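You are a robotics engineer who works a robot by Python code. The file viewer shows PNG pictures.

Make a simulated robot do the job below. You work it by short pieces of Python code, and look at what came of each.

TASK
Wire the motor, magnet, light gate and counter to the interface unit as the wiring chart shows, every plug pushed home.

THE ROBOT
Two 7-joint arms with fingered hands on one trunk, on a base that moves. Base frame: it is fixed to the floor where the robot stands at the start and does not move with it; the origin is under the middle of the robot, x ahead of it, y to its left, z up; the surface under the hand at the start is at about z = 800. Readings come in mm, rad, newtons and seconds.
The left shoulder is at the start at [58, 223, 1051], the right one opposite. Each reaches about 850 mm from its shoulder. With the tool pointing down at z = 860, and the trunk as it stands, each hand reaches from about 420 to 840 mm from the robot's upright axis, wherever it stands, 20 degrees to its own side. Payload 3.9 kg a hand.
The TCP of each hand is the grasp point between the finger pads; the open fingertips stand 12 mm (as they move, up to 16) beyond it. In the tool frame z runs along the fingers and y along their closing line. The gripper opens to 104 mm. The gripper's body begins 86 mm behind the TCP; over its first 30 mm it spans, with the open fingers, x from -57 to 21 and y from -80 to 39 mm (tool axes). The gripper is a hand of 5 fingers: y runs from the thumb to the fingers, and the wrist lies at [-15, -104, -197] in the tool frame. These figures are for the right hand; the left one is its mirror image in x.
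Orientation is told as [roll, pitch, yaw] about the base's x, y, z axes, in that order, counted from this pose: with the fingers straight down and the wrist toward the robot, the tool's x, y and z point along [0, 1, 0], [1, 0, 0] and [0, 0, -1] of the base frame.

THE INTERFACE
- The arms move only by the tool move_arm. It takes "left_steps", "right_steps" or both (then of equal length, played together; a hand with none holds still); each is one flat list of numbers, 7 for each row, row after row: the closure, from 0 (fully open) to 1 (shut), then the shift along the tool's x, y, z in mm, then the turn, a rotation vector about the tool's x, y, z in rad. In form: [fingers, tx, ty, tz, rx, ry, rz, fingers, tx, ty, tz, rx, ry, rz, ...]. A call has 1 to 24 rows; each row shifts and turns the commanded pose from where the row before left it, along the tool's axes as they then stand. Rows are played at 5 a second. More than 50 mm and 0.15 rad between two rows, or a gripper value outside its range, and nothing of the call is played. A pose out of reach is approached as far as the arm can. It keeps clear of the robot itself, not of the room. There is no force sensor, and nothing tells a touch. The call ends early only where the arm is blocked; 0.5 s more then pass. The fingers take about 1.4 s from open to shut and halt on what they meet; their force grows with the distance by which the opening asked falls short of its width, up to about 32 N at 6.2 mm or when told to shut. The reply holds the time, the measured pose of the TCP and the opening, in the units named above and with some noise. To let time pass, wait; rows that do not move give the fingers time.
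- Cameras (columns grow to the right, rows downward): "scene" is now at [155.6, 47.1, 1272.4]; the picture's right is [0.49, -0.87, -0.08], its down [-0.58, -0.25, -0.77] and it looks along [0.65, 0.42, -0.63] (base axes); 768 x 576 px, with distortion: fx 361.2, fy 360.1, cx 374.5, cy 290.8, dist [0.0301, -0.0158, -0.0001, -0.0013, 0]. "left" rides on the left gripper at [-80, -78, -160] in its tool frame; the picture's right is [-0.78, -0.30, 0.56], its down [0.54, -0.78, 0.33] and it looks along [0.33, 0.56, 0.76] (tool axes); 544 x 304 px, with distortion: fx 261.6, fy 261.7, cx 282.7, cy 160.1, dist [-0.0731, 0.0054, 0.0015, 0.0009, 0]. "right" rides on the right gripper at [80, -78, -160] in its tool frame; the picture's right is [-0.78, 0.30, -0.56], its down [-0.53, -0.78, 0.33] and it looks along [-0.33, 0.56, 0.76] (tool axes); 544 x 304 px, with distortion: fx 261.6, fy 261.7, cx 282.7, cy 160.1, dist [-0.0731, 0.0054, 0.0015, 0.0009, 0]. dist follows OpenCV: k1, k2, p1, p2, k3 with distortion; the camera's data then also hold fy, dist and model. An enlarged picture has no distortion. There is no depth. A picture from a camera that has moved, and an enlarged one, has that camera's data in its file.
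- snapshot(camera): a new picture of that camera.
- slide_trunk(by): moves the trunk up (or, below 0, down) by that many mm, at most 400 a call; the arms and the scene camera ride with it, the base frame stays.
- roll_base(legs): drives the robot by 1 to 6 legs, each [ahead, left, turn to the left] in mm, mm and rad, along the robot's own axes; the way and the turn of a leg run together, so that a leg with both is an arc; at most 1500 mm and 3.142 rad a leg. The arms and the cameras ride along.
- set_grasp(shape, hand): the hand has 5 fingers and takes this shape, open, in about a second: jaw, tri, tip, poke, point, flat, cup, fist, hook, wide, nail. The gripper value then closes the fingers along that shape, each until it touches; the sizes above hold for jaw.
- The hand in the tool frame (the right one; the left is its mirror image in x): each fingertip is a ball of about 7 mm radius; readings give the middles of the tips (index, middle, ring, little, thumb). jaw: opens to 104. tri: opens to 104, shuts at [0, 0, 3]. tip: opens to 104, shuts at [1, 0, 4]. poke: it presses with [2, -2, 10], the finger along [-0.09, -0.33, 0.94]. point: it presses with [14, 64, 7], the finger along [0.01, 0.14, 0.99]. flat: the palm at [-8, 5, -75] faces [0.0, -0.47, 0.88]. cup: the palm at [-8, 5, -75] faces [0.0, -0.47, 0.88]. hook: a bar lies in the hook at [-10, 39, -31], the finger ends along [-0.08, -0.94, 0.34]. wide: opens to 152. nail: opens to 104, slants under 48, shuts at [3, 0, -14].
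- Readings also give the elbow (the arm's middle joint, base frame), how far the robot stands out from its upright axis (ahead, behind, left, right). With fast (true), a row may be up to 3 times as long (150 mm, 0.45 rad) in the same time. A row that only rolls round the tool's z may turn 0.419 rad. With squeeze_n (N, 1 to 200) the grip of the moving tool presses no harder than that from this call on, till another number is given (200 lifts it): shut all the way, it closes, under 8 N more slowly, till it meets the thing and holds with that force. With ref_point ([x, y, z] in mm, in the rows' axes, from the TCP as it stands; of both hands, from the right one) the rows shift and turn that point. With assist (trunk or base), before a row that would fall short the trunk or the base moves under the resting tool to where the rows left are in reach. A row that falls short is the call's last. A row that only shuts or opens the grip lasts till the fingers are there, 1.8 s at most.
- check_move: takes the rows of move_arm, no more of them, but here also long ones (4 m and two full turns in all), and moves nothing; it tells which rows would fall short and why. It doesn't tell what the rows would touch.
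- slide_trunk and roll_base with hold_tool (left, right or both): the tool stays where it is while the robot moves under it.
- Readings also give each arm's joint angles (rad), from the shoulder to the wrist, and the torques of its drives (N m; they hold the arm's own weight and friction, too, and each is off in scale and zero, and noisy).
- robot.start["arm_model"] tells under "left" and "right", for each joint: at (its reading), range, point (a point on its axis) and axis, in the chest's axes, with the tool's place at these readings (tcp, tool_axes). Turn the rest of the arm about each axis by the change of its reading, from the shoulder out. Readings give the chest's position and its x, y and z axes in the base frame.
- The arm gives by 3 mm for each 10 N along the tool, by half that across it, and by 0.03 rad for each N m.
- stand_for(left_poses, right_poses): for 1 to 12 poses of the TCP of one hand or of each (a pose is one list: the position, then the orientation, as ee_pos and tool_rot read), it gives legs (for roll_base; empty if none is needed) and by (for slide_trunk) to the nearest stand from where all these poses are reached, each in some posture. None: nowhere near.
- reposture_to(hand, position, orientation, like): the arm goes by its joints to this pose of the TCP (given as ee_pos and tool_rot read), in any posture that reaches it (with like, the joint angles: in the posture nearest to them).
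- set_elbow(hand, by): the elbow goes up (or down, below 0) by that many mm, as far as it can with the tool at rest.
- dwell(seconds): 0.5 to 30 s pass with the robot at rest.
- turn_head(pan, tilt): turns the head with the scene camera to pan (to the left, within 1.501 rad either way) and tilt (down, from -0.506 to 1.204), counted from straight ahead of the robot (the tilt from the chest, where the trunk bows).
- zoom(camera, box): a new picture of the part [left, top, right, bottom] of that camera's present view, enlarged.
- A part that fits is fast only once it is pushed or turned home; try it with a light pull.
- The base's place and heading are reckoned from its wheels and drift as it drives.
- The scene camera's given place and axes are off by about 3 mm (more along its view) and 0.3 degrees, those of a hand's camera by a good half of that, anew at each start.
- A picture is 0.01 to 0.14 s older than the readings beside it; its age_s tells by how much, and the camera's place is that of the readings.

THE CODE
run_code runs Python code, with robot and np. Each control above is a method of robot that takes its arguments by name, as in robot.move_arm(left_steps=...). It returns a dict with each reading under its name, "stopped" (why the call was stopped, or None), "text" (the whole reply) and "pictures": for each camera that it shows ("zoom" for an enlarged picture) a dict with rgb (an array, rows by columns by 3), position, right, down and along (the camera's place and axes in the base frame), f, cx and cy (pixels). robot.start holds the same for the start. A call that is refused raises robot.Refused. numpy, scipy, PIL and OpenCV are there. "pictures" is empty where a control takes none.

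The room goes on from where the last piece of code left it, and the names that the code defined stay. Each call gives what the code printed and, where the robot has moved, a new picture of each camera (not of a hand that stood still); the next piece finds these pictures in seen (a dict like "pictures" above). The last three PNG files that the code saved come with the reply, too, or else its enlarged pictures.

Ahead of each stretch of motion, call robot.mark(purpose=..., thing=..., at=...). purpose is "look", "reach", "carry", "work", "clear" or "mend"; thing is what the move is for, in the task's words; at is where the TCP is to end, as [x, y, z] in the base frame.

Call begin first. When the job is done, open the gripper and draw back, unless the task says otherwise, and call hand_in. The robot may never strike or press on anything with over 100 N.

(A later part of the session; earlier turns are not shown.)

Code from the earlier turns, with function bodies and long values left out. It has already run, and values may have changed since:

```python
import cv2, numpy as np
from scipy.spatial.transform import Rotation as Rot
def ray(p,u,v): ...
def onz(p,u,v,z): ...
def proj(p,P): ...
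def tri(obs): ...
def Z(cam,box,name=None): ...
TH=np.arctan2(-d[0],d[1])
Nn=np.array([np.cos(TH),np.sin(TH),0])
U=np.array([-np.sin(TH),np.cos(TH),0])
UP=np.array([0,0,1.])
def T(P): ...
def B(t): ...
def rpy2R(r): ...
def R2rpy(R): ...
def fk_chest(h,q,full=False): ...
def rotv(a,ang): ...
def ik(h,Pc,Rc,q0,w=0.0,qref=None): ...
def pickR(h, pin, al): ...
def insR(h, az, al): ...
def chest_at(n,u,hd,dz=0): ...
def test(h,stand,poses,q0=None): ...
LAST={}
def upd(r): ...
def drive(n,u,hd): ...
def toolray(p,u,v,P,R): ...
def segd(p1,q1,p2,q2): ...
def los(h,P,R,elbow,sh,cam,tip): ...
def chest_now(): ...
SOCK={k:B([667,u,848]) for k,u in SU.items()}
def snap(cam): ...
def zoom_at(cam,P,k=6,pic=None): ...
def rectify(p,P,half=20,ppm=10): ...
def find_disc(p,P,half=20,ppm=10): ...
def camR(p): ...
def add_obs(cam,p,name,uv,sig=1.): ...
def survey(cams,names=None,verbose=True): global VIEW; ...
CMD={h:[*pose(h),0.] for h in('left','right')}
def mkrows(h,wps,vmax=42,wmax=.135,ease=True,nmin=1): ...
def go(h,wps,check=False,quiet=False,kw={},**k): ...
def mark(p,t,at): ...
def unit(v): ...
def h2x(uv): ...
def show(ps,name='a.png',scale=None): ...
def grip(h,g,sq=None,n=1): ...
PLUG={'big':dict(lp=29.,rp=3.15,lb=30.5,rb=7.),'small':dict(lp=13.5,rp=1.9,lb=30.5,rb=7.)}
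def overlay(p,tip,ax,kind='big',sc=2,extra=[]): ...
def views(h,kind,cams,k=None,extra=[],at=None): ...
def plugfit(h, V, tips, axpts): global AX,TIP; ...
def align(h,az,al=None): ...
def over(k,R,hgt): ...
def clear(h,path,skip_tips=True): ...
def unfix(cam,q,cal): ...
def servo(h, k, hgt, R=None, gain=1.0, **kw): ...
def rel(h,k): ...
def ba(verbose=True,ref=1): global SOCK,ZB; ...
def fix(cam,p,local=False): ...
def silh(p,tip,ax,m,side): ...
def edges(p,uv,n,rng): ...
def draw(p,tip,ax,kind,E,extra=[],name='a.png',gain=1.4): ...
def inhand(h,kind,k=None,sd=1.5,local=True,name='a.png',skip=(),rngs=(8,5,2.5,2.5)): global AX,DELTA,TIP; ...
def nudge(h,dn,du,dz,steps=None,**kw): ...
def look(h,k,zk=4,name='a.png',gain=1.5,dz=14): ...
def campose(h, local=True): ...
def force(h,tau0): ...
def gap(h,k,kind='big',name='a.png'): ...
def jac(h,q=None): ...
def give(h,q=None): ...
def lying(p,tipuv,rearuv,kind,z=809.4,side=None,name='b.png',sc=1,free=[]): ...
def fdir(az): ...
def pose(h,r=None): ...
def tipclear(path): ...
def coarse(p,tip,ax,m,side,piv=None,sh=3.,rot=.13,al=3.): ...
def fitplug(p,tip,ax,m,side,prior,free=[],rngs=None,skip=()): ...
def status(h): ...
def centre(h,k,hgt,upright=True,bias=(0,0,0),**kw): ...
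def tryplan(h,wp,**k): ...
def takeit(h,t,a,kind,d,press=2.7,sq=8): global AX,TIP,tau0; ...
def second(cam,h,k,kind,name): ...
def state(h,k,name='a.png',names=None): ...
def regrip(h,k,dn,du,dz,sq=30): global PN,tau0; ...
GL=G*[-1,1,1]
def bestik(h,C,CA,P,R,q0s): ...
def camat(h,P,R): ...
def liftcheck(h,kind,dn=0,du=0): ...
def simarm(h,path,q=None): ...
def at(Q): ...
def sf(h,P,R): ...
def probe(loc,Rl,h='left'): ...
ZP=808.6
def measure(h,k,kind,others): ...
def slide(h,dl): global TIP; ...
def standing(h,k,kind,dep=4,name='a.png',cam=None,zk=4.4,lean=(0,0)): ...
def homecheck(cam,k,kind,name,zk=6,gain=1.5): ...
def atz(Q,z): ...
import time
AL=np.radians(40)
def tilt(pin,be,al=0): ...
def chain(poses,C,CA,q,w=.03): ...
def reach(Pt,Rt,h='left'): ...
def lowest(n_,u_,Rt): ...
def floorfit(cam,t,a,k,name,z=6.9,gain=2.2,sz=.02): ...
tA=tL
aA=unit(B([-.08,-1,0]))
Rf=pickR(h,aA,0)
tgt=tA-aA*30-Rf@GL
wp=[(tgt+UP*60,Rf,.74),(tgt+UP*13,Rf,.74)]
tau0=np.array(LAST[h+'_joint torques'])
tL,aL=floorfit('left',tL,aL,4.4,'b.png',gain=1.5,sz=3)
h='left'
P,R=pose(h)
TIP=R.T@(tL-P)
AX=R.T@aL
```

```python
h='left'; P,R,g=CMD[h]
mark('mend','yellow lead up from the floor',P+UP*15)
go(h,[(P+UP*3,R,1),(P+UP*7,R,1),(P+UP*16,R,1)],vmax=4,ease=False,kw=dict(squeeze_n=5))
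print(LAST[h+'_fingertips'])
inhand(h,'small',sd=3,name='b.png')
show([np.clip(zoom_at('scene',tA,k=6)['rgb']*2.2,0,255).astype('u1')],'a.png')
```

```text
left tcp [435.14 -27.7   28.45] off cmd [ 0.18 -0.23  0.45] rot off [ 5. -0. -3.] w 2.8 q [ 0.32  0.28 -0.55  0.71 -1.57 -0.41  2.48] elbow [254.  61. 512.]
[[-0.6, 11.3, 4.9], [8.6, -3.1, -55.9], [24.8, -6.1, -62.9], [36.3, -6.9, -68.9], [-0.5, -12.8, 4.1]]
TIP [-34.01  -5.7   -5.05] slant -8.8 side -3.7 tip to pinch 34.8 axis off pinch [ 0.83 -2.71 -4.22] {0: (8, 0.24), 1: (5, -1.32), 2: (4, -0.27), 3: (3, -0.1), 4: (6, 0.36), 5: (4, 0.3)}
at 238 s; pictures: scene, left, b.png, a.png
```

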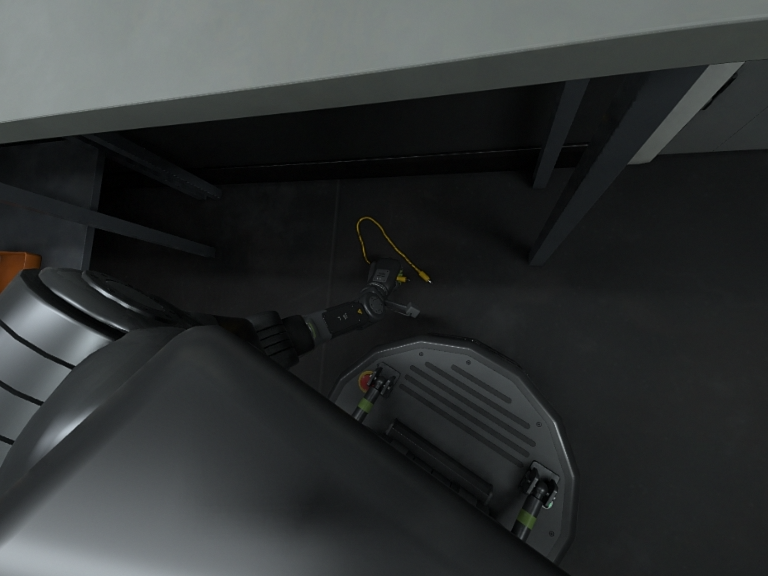

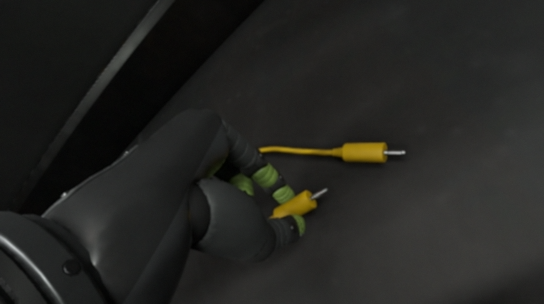

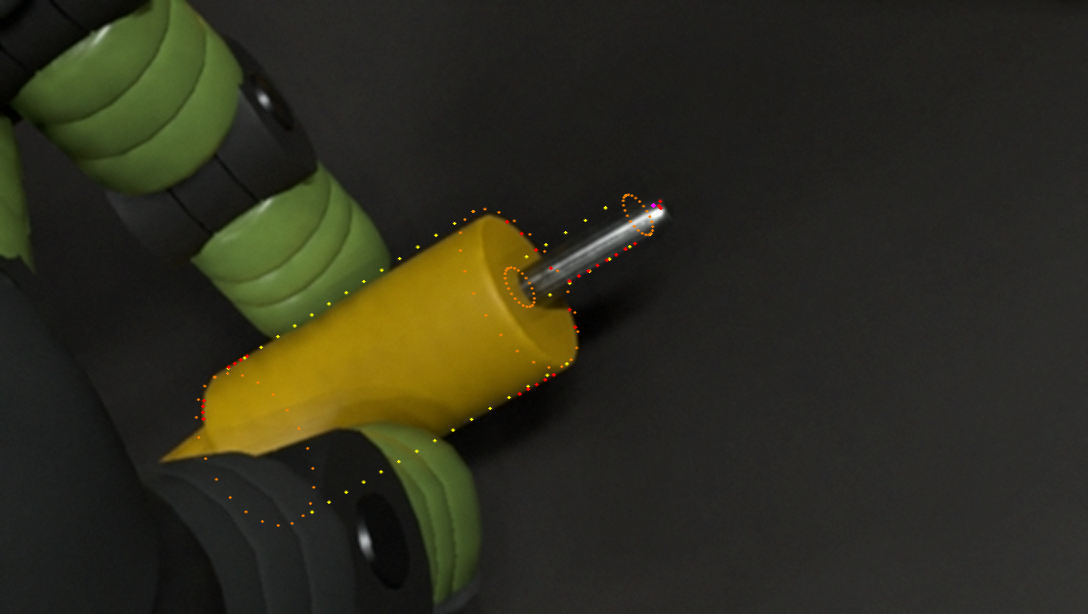

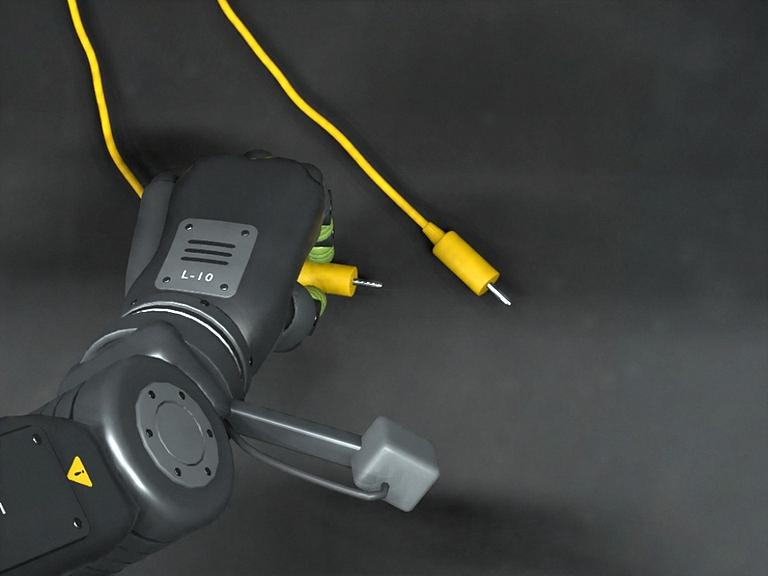

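```python
def yfit(h='left',name='b.png',gain=1.4):
    global TIP,AX
    P,R=pose(h); p=fix(h,zoom_at(h,P+R@np.array([-10,-1,3.]),k=4.4))
    ft=np.array(LAST[h+'_fingertips']); gl=(ft[0]+ft[4])/2; g=P+R@gl; y=R[:,1]
    def prior(t,a):
        d=g-t; d=d-a*(d@a); return [d@y/.02,a@y/.02]
    d=g-(P+R@TIP); a=R@AX; d=d-a*(d@a); t=P+R@TIP; ray_=unit(g-p['position']); t=t+ray_*((d@y)/(ray_@y))
    t,a,_,info,E=fitplug(p,t,a,PLUG['small'],y,prior,skip=(0,3))
    TIP=R.T@(t-P); AX=R.T@a; off=TIP-AX*((TIP-gl)@AX)-gl
    print('t',LAST['time'],'slant %.1f side %.1f tip-pinch %.1f'%(np.degrees(np.arctan2(AX[2],abs(AX[0]))),np.degrees(np.arcsin(AX[1])),(TIP-gl)@AX),'off',off,'axis at',gl+off,'tips',ft[0],ft[4],'w',LAST[h+'_grip_width'],info)
    draw(p,t,a,'small',E,name=name,gain=gain); return off
for i in range(3): yfit()
```

```text
t 238.1 slant 2.1 side -0.3 tip-pinch 31.2 off [ 0.05 -0.01  1.46] axis at [-0.5  -0.76  5.96] tips [-0.6 11.3  4.9] [ -0.5 -12.8   4.1] w 2.8 {1: (10, -0.88), 2: (4, 0.02), 4: (6, -0.26), 5: (4, -0.47)}
t 238.1 slant 2.3 side -0.1 tip-pinch 31.2 off [ 0.06 -0.01  1.47] axis at [-0.49 -0.76  5.97] tips [-0.6 11.3  4.9] [ -0.5 -12.8   4.1] w 2.8 {1: (10, -0.86), 2: (4, 0.01), 4: (6, -0.23), 5: (4, -0.36)}
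t 238.1 slant 2.3 side -0.2 tip-pinch 31.2 off [ 0.06 -0.01  1.47] axis at [-0.49 -0.76  5.97] tips [-0.6 11.3  4.9] [ -0.5 -12.8   4.1] w 2.8 {1: (10, -0.87), 2: (4, 0.02), 4: (6, -0.17), 5: (4, -0.35)}
at 238 s; pictures: b.png
```

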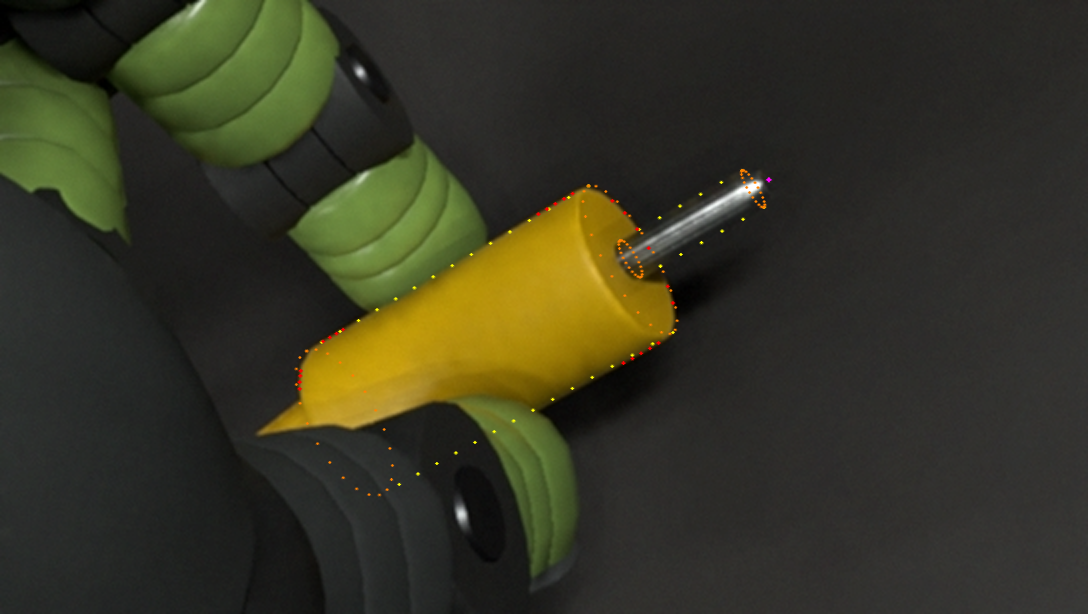

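```python
h='left'; P,R,g=CMD[h]
mark('mend','yellow lead up from the floor',P+B([-175,0,115]))
go(h,[(P+B([8,0,115]),R,1)],vmax=35,kw=dict(squeeze_n=3))
off=yfit(name='a.png')
if off[2]<3:
    x,y,hd=LAST['robot x, y, heading']; c=T(np.array([x,y,0]))
    r=upd(robot.roll_base(legs=[drive(c[0]-185,c[1],hd-TH)])); STAND=5
    for hh in ('left','right'): CMD[hh]=[*pose(hh),CMD[hh][2]]; status(hh)
    off=yfit()
```

```text
left tcp [441.54 -27.22 143.03] off cmd [-1.41  0.25  0.03] rot off [ 5.  2. -1.] w 3.3 q [-0.01  0.48 -0.41  1.49 -0.76 -0.56  1.61] elbow [207. 154. 562.]
t 239.4 slant 0.9 side -0.3 tip-pinch 31.2 off [ 0.02 -0.    1.38] axis at [-0.53 -0.75  5.88] tips [-0.6 11.3  4.9] [ -0.5 -12.8   4.1] w 3.3 {1: (10, -0.53), 2: (4, 0.01), 4: (6, -0.12), 5: (4, -0.3)}
left tcp [258.93 -26.46 143.64] off cmd [0. 0. 0.] rot off [0. 0. 0.] w 3.8 q [-0.01  0.48 -0.41  1.49 -0.76 -0.56  1.61] elbow [ 24. 157. 565.]
right tcp [  93.   -697.43  795.71] off cmd [0. 0. 0.] rot off [0. 0. 0.] w 24.0 q [ 1.66  1.97 -0.88  2.03 -0.74  1.01 -2.93] elbow [-334. -669.  887.]
t 241.4 slant 1.1 side 0.5 tip-pinch 31.0 off [ 0.04 -0.    1.89] axis at [-0.51 -0.75  6.39] tips [-0.6 11.3  4.9] [ -0.5 -12.8   4.1] w 3.8 {1: (10, -0.37), 2: (4, 0.06), 4: (5, -0.18), 5: (4, -0.34)}
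at 241 s; pictures: scene, right, left, a.png, b.png
```

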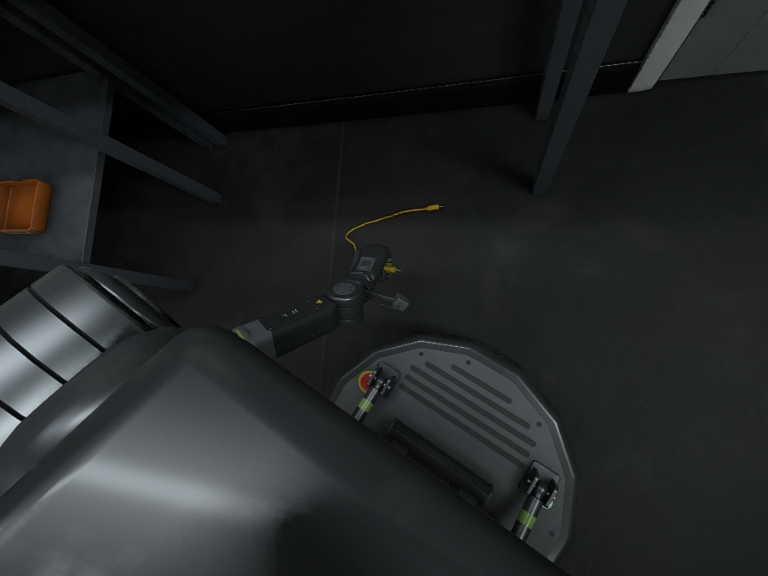

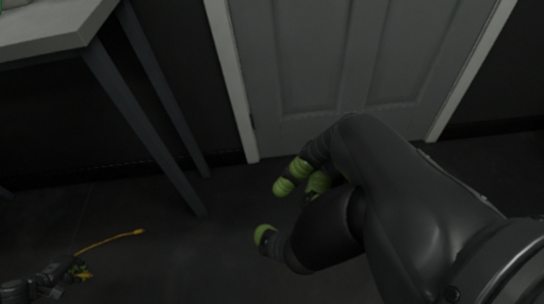

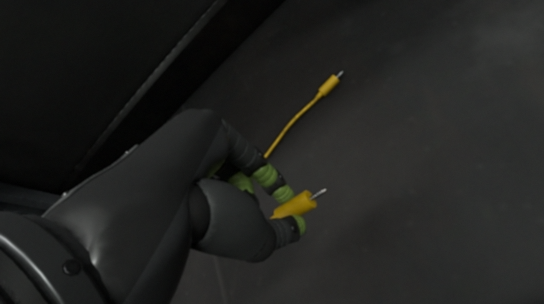

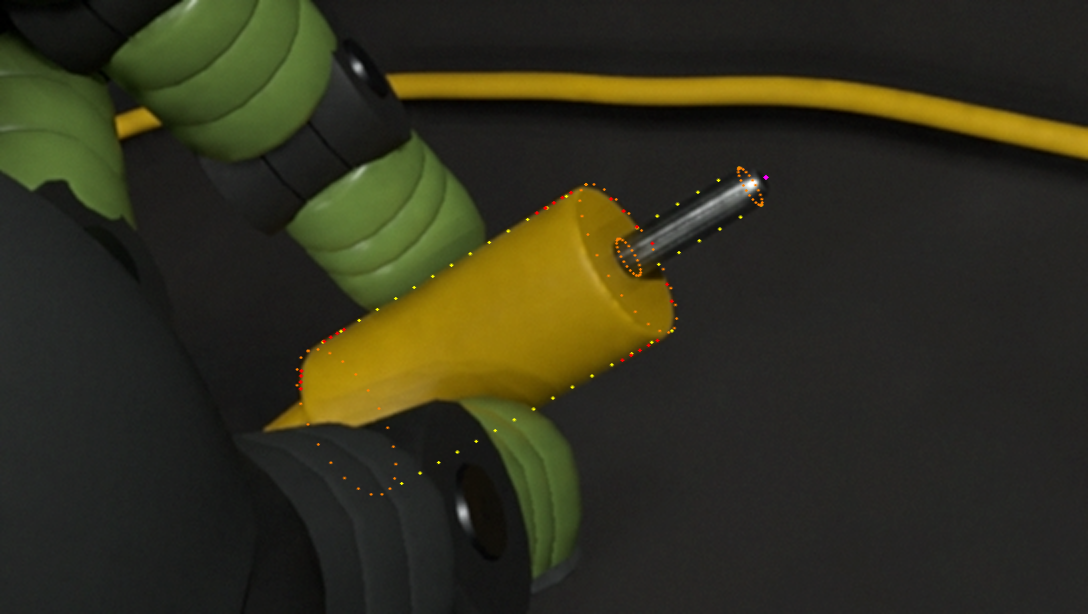

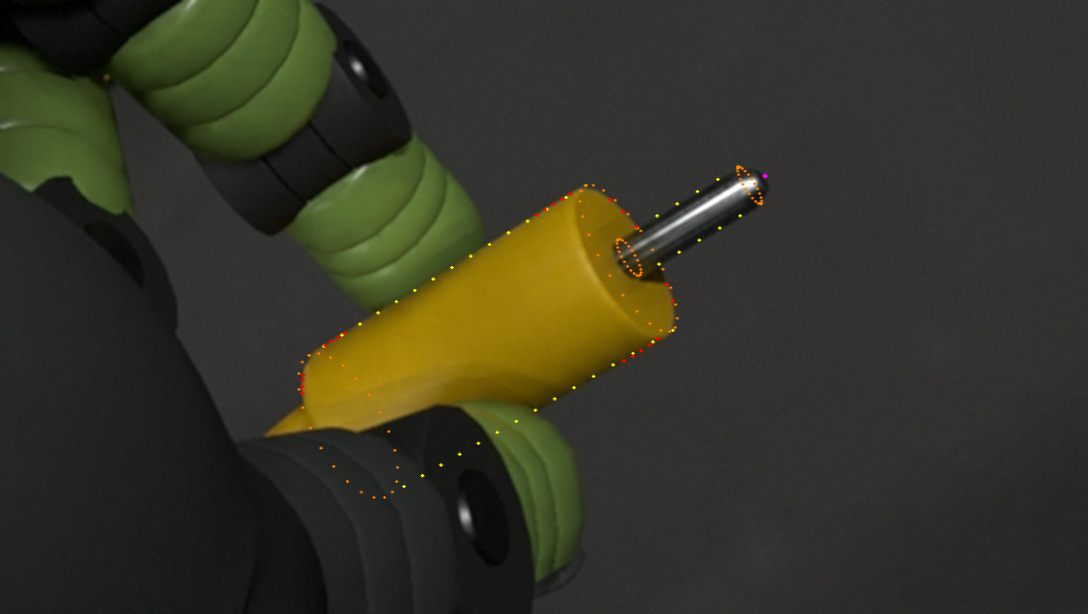

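```python
h='left'
mark('mend','yellow lead up from the floor',CMD[h][0]+UP*178)
r=upd(robot.slide_trunk(by=178.)); print(r['trunk travel left (down, up)'])
for hh in ('left','right'): CMD[hh]=[*pose(hh),CMD[hh][2]]; status(hh)
off=yfit()
C,CA=chest_now(); print('shoulder',T(C+CA@np.array([38.9,221,.9])))
```

```text
[-178.0, 214.0]
left tcp [257.66 -26.23 320.71] off cmd [0.03 0.01 0.12] rot off [ 0. -0.  0.] w 3.9 q [-0.1   0.11  0.02  1.1  -0.52 -0.27  0.87] elbow [-45.  69. 733.]
right tcp [  92.03 -697.03  973.01] off cmd [ 0.02 -0.    0.01] rot off [ 0. -0. -0.] w 24.0 q [ 1.12  1.64 -0.79  1.83 -0.98  0.96 -2.87] elbow [-341. -691. 1065.]
t 244.2 slant -1.6 side 0.5 tip-pinch 30.9 off [-0.05 -0.    1.91] axis at [-0.6  -0.75  6.41] tips [-0.6 11.3  4.9] [ -0.5 -12.8   4.1] w 3.9 {1: (10, -0.48), 2: (4, 0.04), 4: (5, -0.08), 5: (4, -0.27)}
shoulder [  -7.29    5.   1053.55]
at 245 s; pictures: scene, right, left, b.png
```

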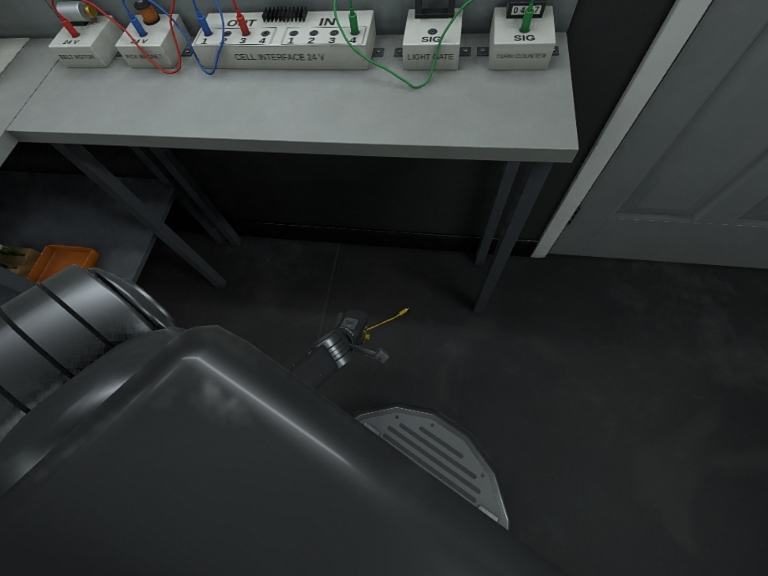

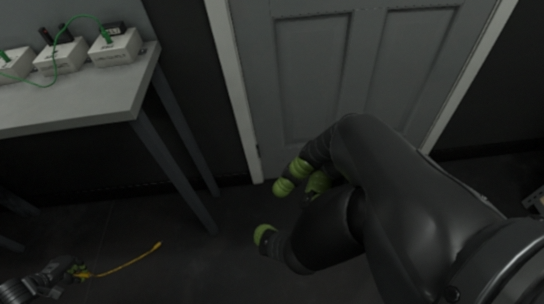

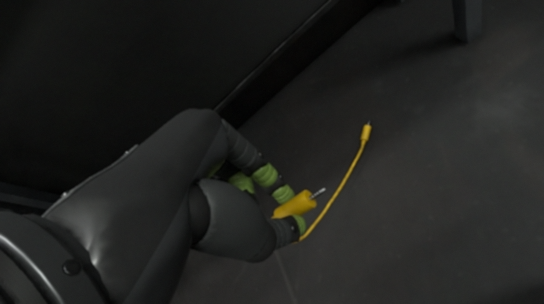

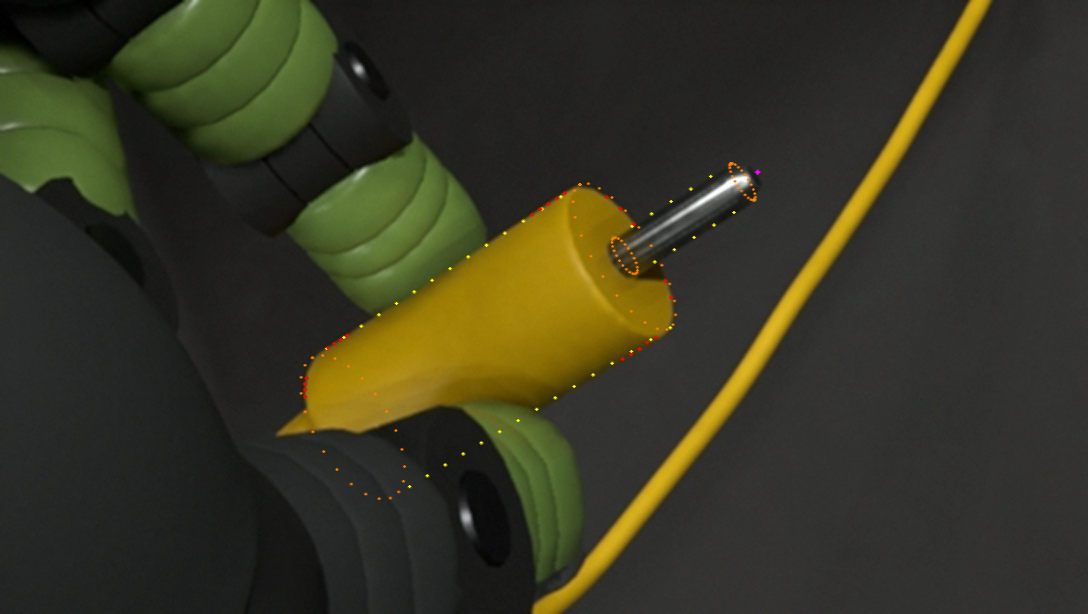

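```python
survey(['scene','right'],['OUT2','OUT4','IN1','IN2','IN3','GATE']); ba()
p=fix('scene',snap('scene'))
for nm,uv in [('green belly',(415,88)),('blue',(210,75)),('red',(172,74)),('edge',(200,141)),('edge',(450,146)),('corner',(577,150)),('inner',(8,131))]: print(nm,T(onz(p,*uv,804)).round())
h='left'
def RY(yaw,be,al=0): return rotv(UP,yaw)@tilt(-U,be,al)
RISE=[(B([310,200,400]),RY(.35,.05),1),(B([350,410,490]),RY(.6,.2),1),(B([355,430,600]),RY(.65,.3),1),(B([355,440,850]),RY(.7,.5),1),(B([355,440,1120]),RY(.7,.75),1),(B([360,430,1390]),RY(.7,1.0),1)]
OVER=[(B([525,340,1390]),RY(.5,1.0),1)]
LAY=[(B([525,320,1335]),RY(.45,.95),1),(B([525,170,1200]),RY(.25,.7),1),(B([525,10,1010]),RY(.05,.35),1),(B([525,-110,870]),RY(0,.05),1),(B([525,-130,816]),RY(0,0),1)]
rows,path=mkrows(h,RISE+OVER+LAY,vmax=45)
def coarsecheck(h,path,n=24):
    idx=np.unique(np.linspace(0,len(path)-1,n).round().astype(int)); P,R,_=CMD[h]; rows=[]
    for j in idx:
        Pn,Rn,g=path[j]; rows+=[g,*(R.T@(Pn-P)),*Rot.from_matrix(R.T@Rn).as_rotvec()]; P,R=Pn,Rn
    print(len(path),[T(path[j][0]).round().astype(int).tolist() for j in idx]); print(robot.check_move(**{h+'_steps':[float(x) for x in rows]})['text'].split('\n')[0])
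coarsecheck(h,path)
```

```text
scene OUT4 [661.83 151.38 847.83] 8.5 90 0.08
scene IN1 [661.81  96.07 847.84] 8.51 90 0.08
scene IN2 [662.02  57.69 847.85] 8.5 90 0.05
scene IN3 [661.97  19.27 847.86] 8.46 90 0.1
scene GATE [ 662.29 -157.92  847.89] 8.53 90 0.06
right GATE [ 660.51 -161.42  847.89] 8.31 75 0.29
scene [ 0.81 -1.43 -6.29 -2.8  -3.57  1.33] sd [0.34 0.68 0.31 1.07 0.52 0.41]
right [ 1.37 -0.5  -2.15  0.33 -0.74 -0.09] sd [0.19 0.2  0.27 0.6  0.42 0.47]
left [1.19 0.81 2.37 0.04 0.81 1.23] sd [0.22 0.23 0.25 0.65 0.63 0.45]
row [665.69   8.51 848.  ] [0.21 0.52 0.21] u [ 560.52  405.56  265.55  226.56  187.53  148.54   92.53   53.51   14.57  -24.44 -164.61 -319.58]
(55, 'left') 1 off [ 0.67 -0.18 -0.07  0.3   1.03 -0.19] maxres 0.01
(56, 'left') 1 off [ 0.61 -0.15 -0.07  0.25  0.95 -0.17] maxres 0.01
(58, 'left') 1 off [ 0.19 -0.18 -0.    0.31  0.34 -0.09] maxres 0.0
(60, 'right') 1 off [ 0.03 -0.09 -0.01  0.55  0.09  0.56] maxres 0.01
(60, 'scene') 5 off [-0.01  0.03  0.02 -0.11 -0.07 -0.  ] maxres 0.06
green belly [ 580. -135.  804.]
blue [612. 274. 804.]
red [614. 358. 804.]
edge [436. 233. 804.]
edge [ 443. -205.  804.]
corner [ 441. -397.  804.]
inner [445. 641. 804.]
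68 [[262, -9, 326], [285, 88, 358], [306, 183, 393], [327, 290, 428], [346, 389, 467], [354, 424, 545], [355, 431, 618], [355, 437, 721], [355, 440, 825], [355, 440, 929], [355, 440, 1033], [355, 440, 1138], [356, 438, 1270], [358, 433, 1376], [397, 411, 1390], [514, 349, 1390], [525, 310, 1320], [525, 233, 1251], [525, 177, 1207], [525, 108, 1130], [525, 42, 1049], [525, -27, 970], [525, -97, 893], [525, -130, 816]]
every row is in reach
at 245 s; pictures: scene, 1516_zoom.png, 1517_zoom.png, 1519_zoom.png
```

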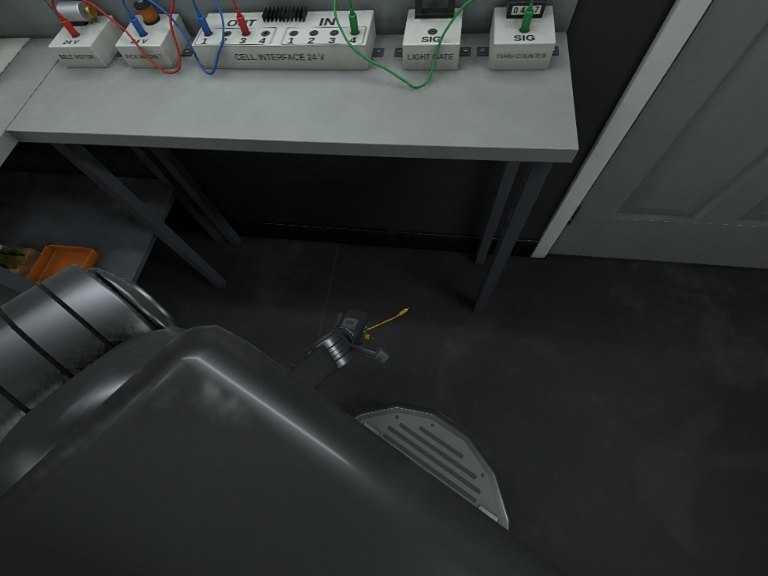

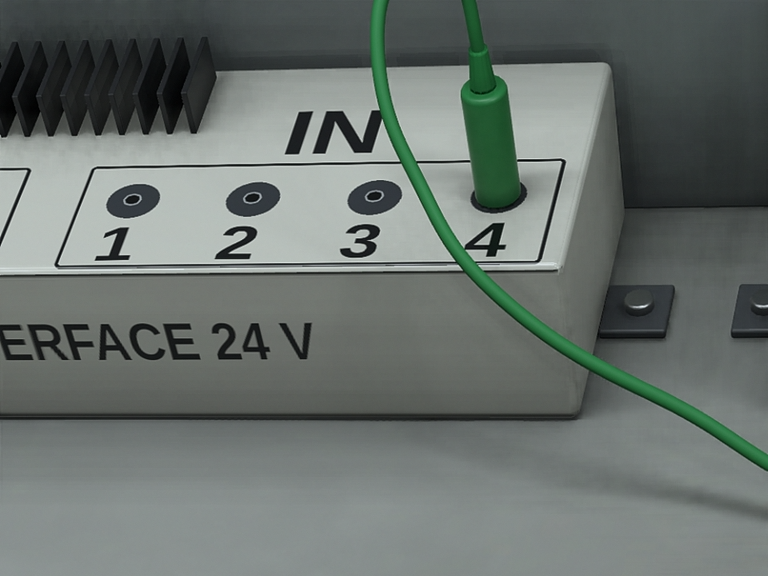

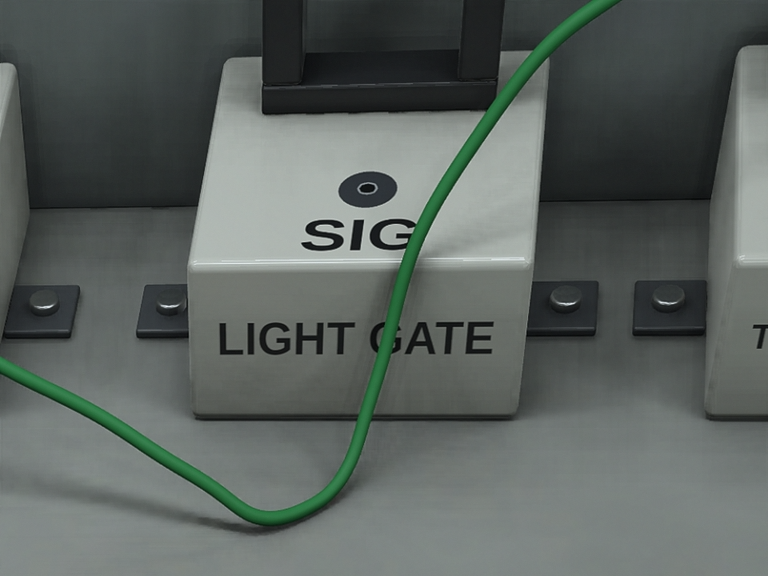

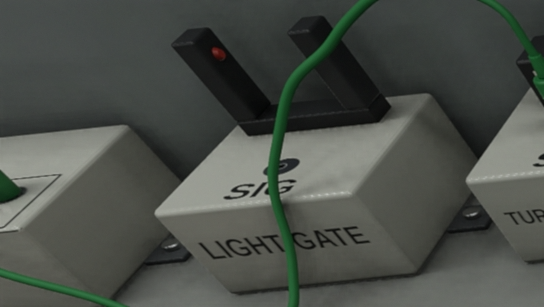

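```python
def gosegs(h,segs,kw={}):
    save=list(CMD[h]); RW=[];PT=[]
    for wps,k in segs:
        rows,path=mkrows(h,wps,**k); RW+=list(rows); PT+=path; CMD[h]=list(path[-1])
    CMD[h]=save; print(len(RW),'rows'); RW=np.array(RW)
    for i in range(0,len(RW),24):
        r=upd(robot.move_arm(**{h+'_steps':[float(x) for x in RW[i:i+24].ravel()]},**kw)); CMD[h]=list(PT[min(i+24,len(RW))-1])
        if r.get('stopped'): print(r['text']); break
    status(h)
h='left'
mark('mend','yellow lead up to the bench',RISE[-1][0])
gosegs(h,[(RISE[:2],dict(vmax=42)),(RISE[2:3],dict(vmax=14,ease=False))])
off=yfit(name='a.png')
if off[2]<4 and LAST['left_grip_width']>1.5:
    go(h,RISE[3:],vmax=45); off=yfit()
```

```text
21 rows
left tcp [356.75 430.07 599.9 ] off cmd [ 1.75  0.07 -0.1 ] rot off [0. 5. 2.] w 3.9 q [-0.64  0.72  0.66  1.43  0.13 -0.49  1.13] elbow [-53. 281. 874.]
t 249.7 slant -9.1 side 1.4 tip-pinch 30.9 off [-0.33 -0.    2.08] axis at [-0.88 -0.75  6.58] tips [-0.6 11.3  4.9] [ -0.5 -12.8   4.1] w 3.9 {1: (10, -1.12), 2: (4, 0.03), 4: (6, 0.07), 5: (4, -0.11)}
left tcp [ 362.06  428.35 1390.18] off cmd [ 2.06 -1.65  0.18] rot off [-4.  0.  0.] w 4.1 q [-0.56  1.7   2.26  1.47  0.33 -1.49  0.04] elbow [ 163.  283. 1110.]
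t 255.8 slant -38.2 side -0.1 tip-pinch 34.8 off [-0.52 -0.    0.66] axis at [-1.02 -0.8   4.61] tips [-0.6 11.2  4.2] [ -0.4 -12.8   3.7] w 4.1 {1: (7, 0.08), 4: (2, 0.05)}
at 256 s; pictures: scene, left, a.png, b.png
```

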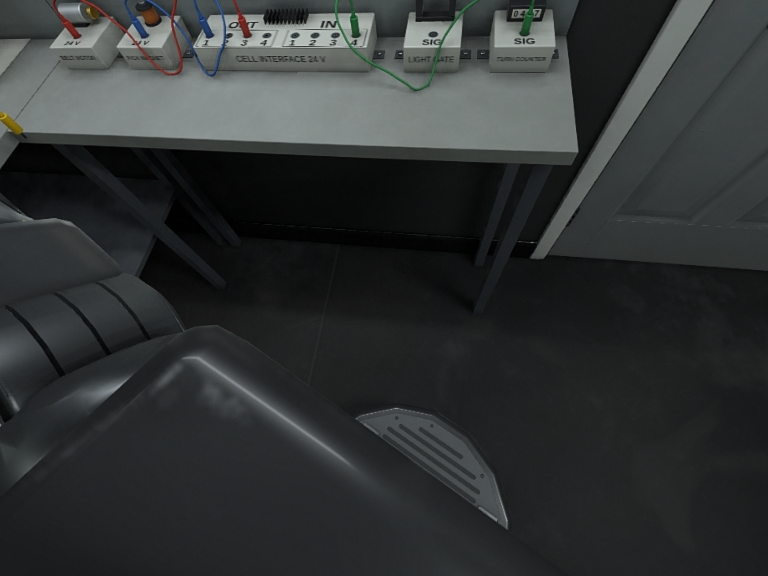

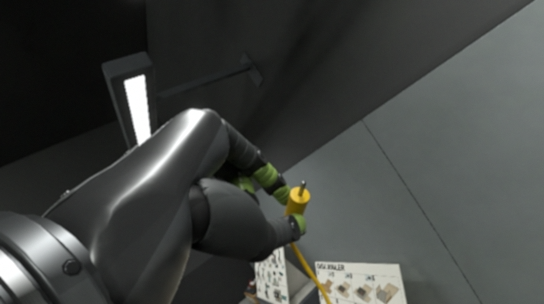

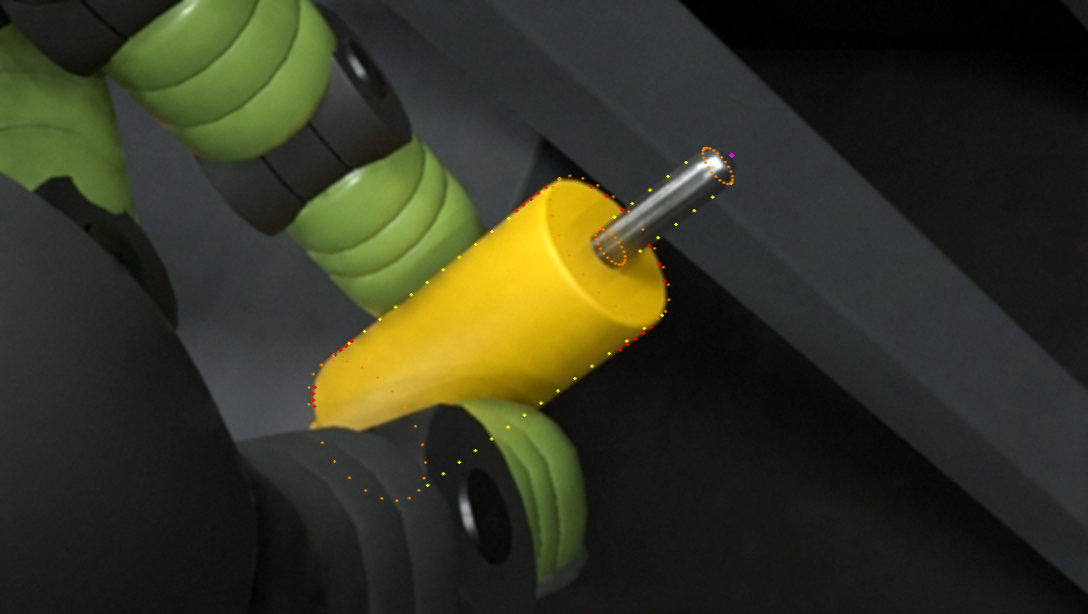

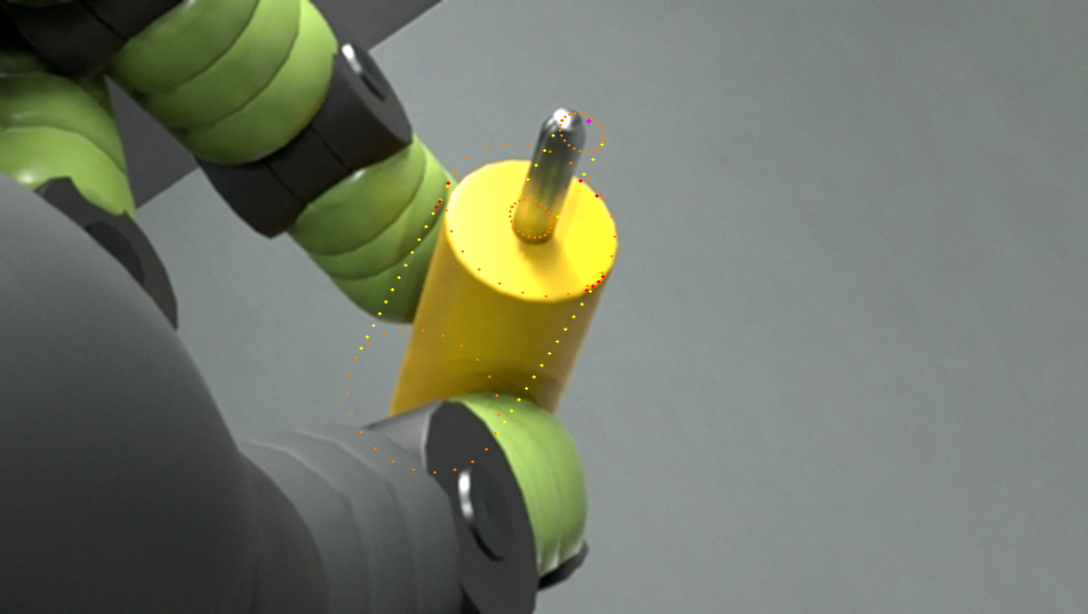

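```python
h='left'
mark('mend','yellow lead onto the bench',B([525,330,1385]))
go(h,[(B([525,330,1385]),RY(.5,1.0),1)],vmax=27.5,ease=False)
p=fix('scene',snap('scene'))
im=p['rgb'].astype(float); msk=((im[...,0]-im[...,2])>40)&((im[...,1]-im[...,2])>30); ys,xs=np.nonzero(msk[:200,:300]); 
if len(ys):
    j=np.argmax(ys); print('lowest yellow px',xs[j],ys[j],[T(onz(p,xs[j],ys[j],z)).round() for z in (805,840,870,900)])
print(LAST['time'],LAST['left_grip_width'],LAST['left_fingertips'])
show([zoom_at('left',pose(h)[0],k=4)],'a.png')
```

```text
left tcp [ 526.47  329.98 1384.32] off cmd [ 1.47 -0.02 -0.68] rot off [-2.  4.  3.] w 0.0 q [-0.69  1.84  2.03  1.27  0.44 -1.22  0.32] elbow [ 195.  254. 1131.]
lowest yellow px 90 183 [array([332., 402., 805.]), array([304., 355., 840.]), array([280., 315., 870.]), array([256., 276., 900.])]
259.1 0.0 [[-1.3, 5.1, 3.3], [9.0, -3.4, -53.1], [25.1, -6.4, -60.5], [37.2, -7.2, -66.1], [-0.1, -6.5, 3.2]]
at 259 s; pictures: scene, left, a.png
```

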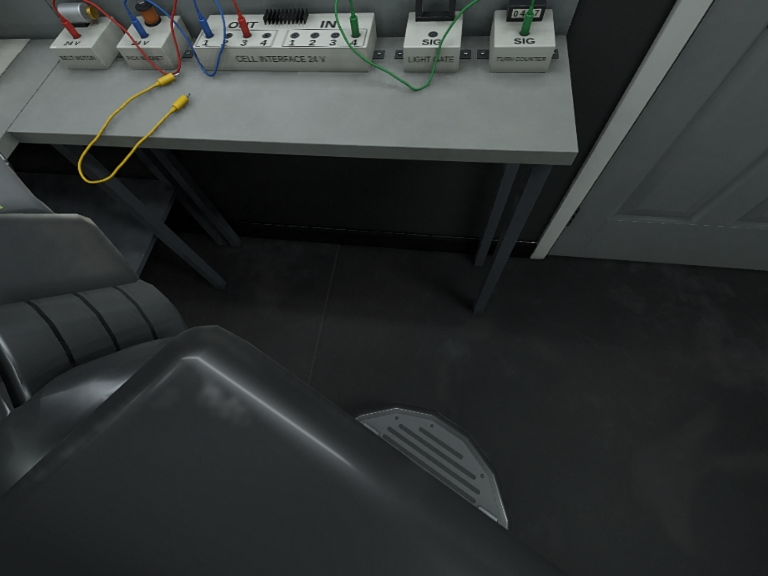

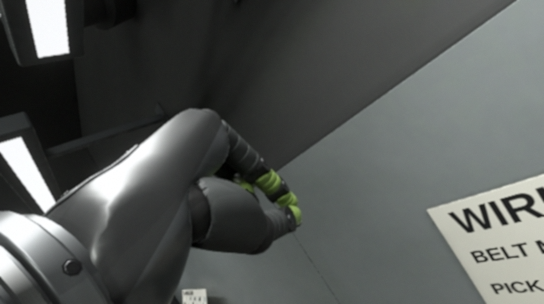

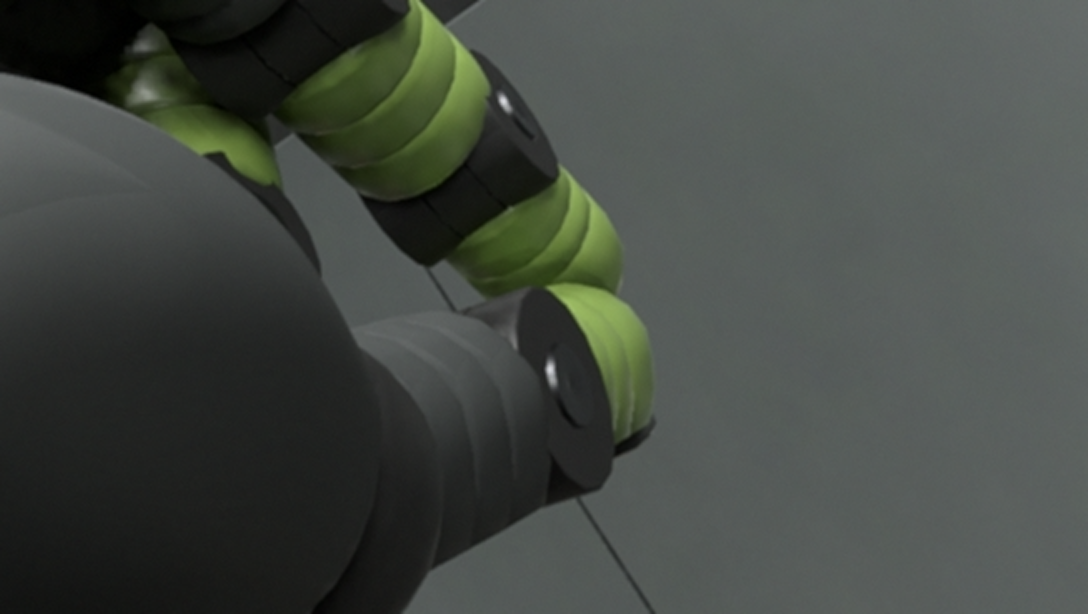

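```python
c=B([500,370,809])
pa=zoom_at('scene',c,k=3); time.sleep(1.0); pb=zoom_at('scene',c,k=3)
print(np.abs(cv2.GaussianBlur(pa['rgb'].astype('f4'),(0,0),2)-cv2.GaussianBlur(pb['rgb'].astype('f4'),(0,0),2)).max())
show([np.clip(pb['rgb']*1.3,0,255).astype('u1')],'a.png',scale=1.5)
pz=zoom_at('scene',B([555,330,809]),k=6); show([np.clip(pz['rgb']*1.3,0,255).astype('u1')],'b.png',scale=1.5)
```

```text
1.4100742
at 259 s; pictures: a.png, b.png
```

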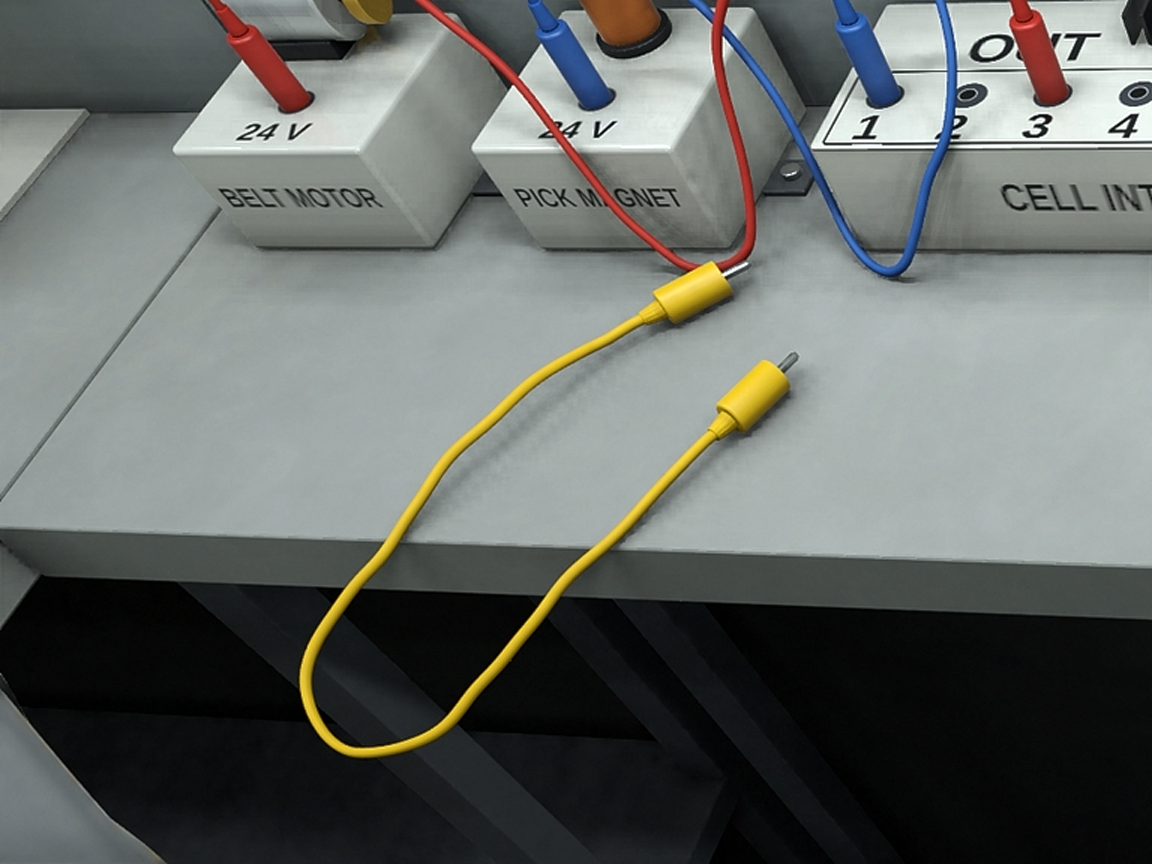

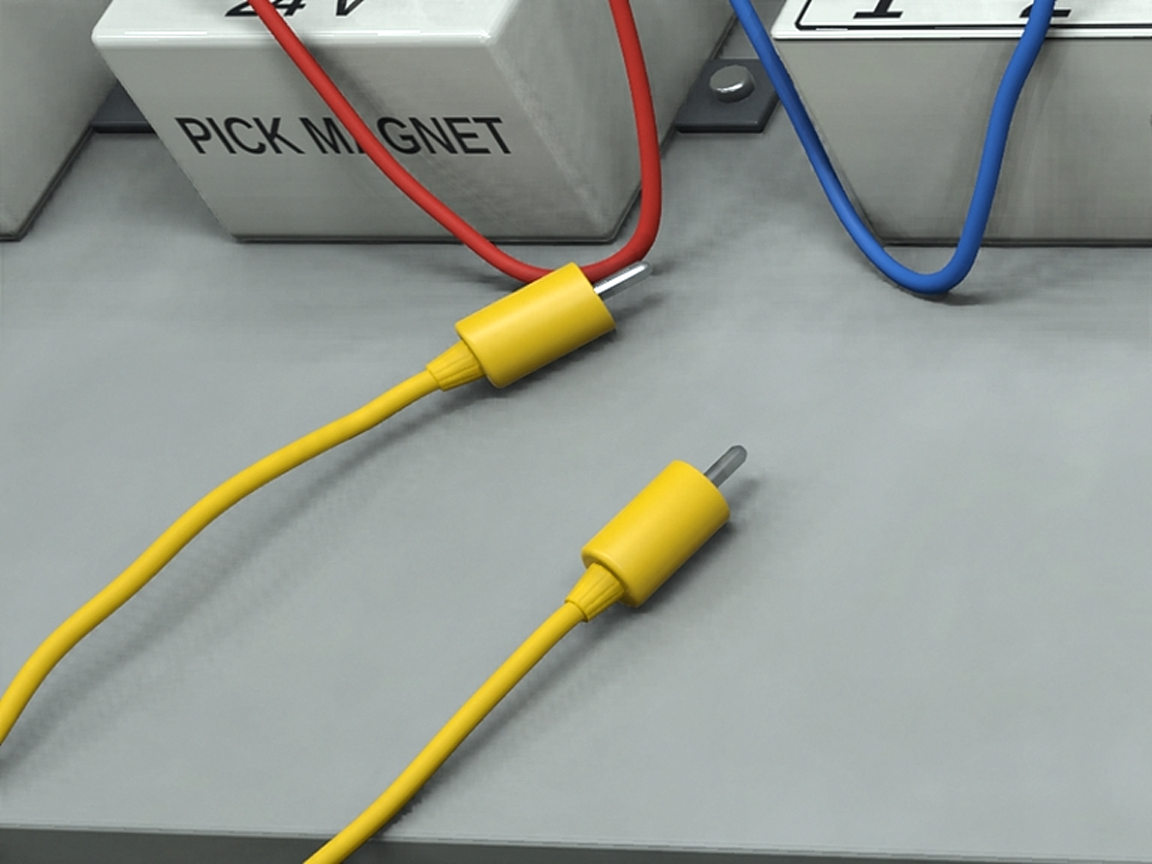

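```python
pq=fix('scene',pz)
tC,aC=lying(pq,(744/1.5,448/1.5),(608/1.5,578/1.5),'small',z=ZP,name='a.png')
tD,aD=lying(pq,(650/1.5,265/1.5),(478/1.5,356/1.5),'small',z=ZP,name='b.png')
h='left'; aC=unit(aC*[1,1,0]); aD=unit(aD*[1,1,0])
def best(h,Pq,Rq,C,CA,seeds):
    out=[]
    for q0 in seeds:
        q,err,mg=ik(h,CA.T@(Pq-C),CA.T@Rq,q0,w=.05)
        if err<1: out.append((mg,q))
    if not out: return None
    mg,q=max(out,key=lambda x:x[0]); _,_,pts,_=fk_chest(h,q,True); return q.round(2),round(mg,2),T(C+CA@pts[3]).round()
seeds=[[1.49,.15,-1.58,1.71,.51,-1.07,2.11],[2.08,.79,-2.11,2.03,.5,-.65,.38],[.3,.6,-.5,1.8,-.5,-.8,1.5],[1,1,-1.2,1.8,0,-.8,1]]
for ST in [(-55,-49,-.27),(-90,-24,-.45),(-60,-110,-.1)]:
    C,CA=chest_at(*ST); print(ST,T(C+CA@np.array([38.9,221,.9])).round())
    for nm,Pq,Rq in [('C',tC-aC*32,pickR(h,aC,AL)),('IN2',SOCK['IN2']+UP*33,insR(h,-.4,AL)),('D',tD-aD*32,pickR(h,aD,AL)),('D+n',tD-aD*32,pickR(h,Nn,AL)),('D45',tD-aD*32,pickR(h,unit(Nn+U),AL)),('GATE',SOCK['GATE']+UP*33,insR(h,-.5,AL))]:
        print('  ',nm,best(h,Pq,Rq,C,CA,seeds))
```

```text
tip [555.79 296.2  808.6 ] dir [ 0.93 -0.36  0.  ] {0: (16, -0.04), 1: (10, -0.1), 2: (4, 0.02), 3: (5, -0.14), 4: (7, 0.13), 5: (4, -0.07)} 
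tip [615.2  341.78 808.6 ] dir [ 0.71 -0.7  -0.  ] {0: (15, 0.18), 1: (10, -0.26), 2: (4, 0.01), 4: (7, -0.05), 5: (4, -0.15)} 
(-55, -49, -0.27) [  62.  149. 1051.]
   C (array([ 0.01,  0.81,  0.31,  2.16,  0.2 , -1.46,  1.83]), 0.35, array([111., 387., 830.]))
   IN2 (array([ 1.91,  1.  , -1.95,  1.33, -0.48,  0.66,  0.87]), 0.61, array([ 316.,  355., 1077.]))
   D (array([ 0.65,  1.66, -0.88,  1.72,  0.72, -0.44,  2.05]), 0.8, array([ 153.,  464., 1070.]))
   D+n (array([ 0.55,  1.23, -0.45,  1.81,  0.34, -1.54,  2.46]), 0.46, array([202., 427., 947.]))
   D45 (array([ 0.91,  0.13,  0.41,  1.34, -1.12, -1.77,  2.05]), 0.24, array([298., 138., 824.]))
   GATE (array([ 2.02,  0.44, -2.27,  1.15,  0.06,  0.46,  0.69]), 0.3, array([ 379.,  191., 1124.]))
(-90, -24, -0.45) [  60.  150. 1051.]
   C (array([-0.19,  0.81,  0.54,  2.15,  0.21, -1.46,  1.88]), 0.36, array([112., 396., 840.]))
   IN2 (array([ 1.92,  1.18, -1.94,  1.32, -0.54,  0.67,  0.91]), 0.62, array([ 315.,  356., 1070.]))
   D (array([ 1.21,  1.8 , -1.5 ,  1.71,  0.69, -0.42,  2.13]), 0.76, array([ 158.,  462., 1081.]))
   D+n (array([ 0.28,  0.69,  0.4 ,  1.81, -0.13, -1.61,  1.84]), 0.4, array([195., 323., 807.]))
   D45 (array([ 0.88,  0.25,  0.54,  1.33, -1.13, -1.76,  2.05]), 0.24, array([298., 137., 825.]))
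   GATE (array([ 2.05,  0.6 , -2.34,  1.13,  0.08,  0.47,  0.68]), 0.23, array([ 378.,  189., 1124.]))
(-60, -110, -0.1) [  21.  105. 1051.]
   C (array([ 0.62,  1.36, -0.65,  1.96,  0.43, -1.14,  2.31]), 0.56, array([102., 417., 987.]))
   IN2 (array([ 1.72,  0.79, -1.65,  1.04, -0.6 ,  0.9 ,  0.82]), 0.92, array([ 288.,  297., 1045.]))
   D (array([ 0.58,  1.21, -0.35,  1.44,  1.  , -0.72,  1.23]), 1.07, array([118., 401., 945.]))
   D+n (array([ 0.79,  0.99, -0.52,  1.59,  0.24, -1.44,  2.19]), 0.57, array([171., 359., 907.]))
   D45 (array([ 1.04,  0.15,  0.26,  1.07, -1.02, -1.69,  2.14]), 0.32, array([286., 132., 859.]))
   GATE (array([ 1.87,  0.33, -2.03,  0.93, -0.22,  0.66,  0.78]), 0.54, array([ 343.,  162., 1086.]))
at 259 s; pictures: a.png, b.png
```

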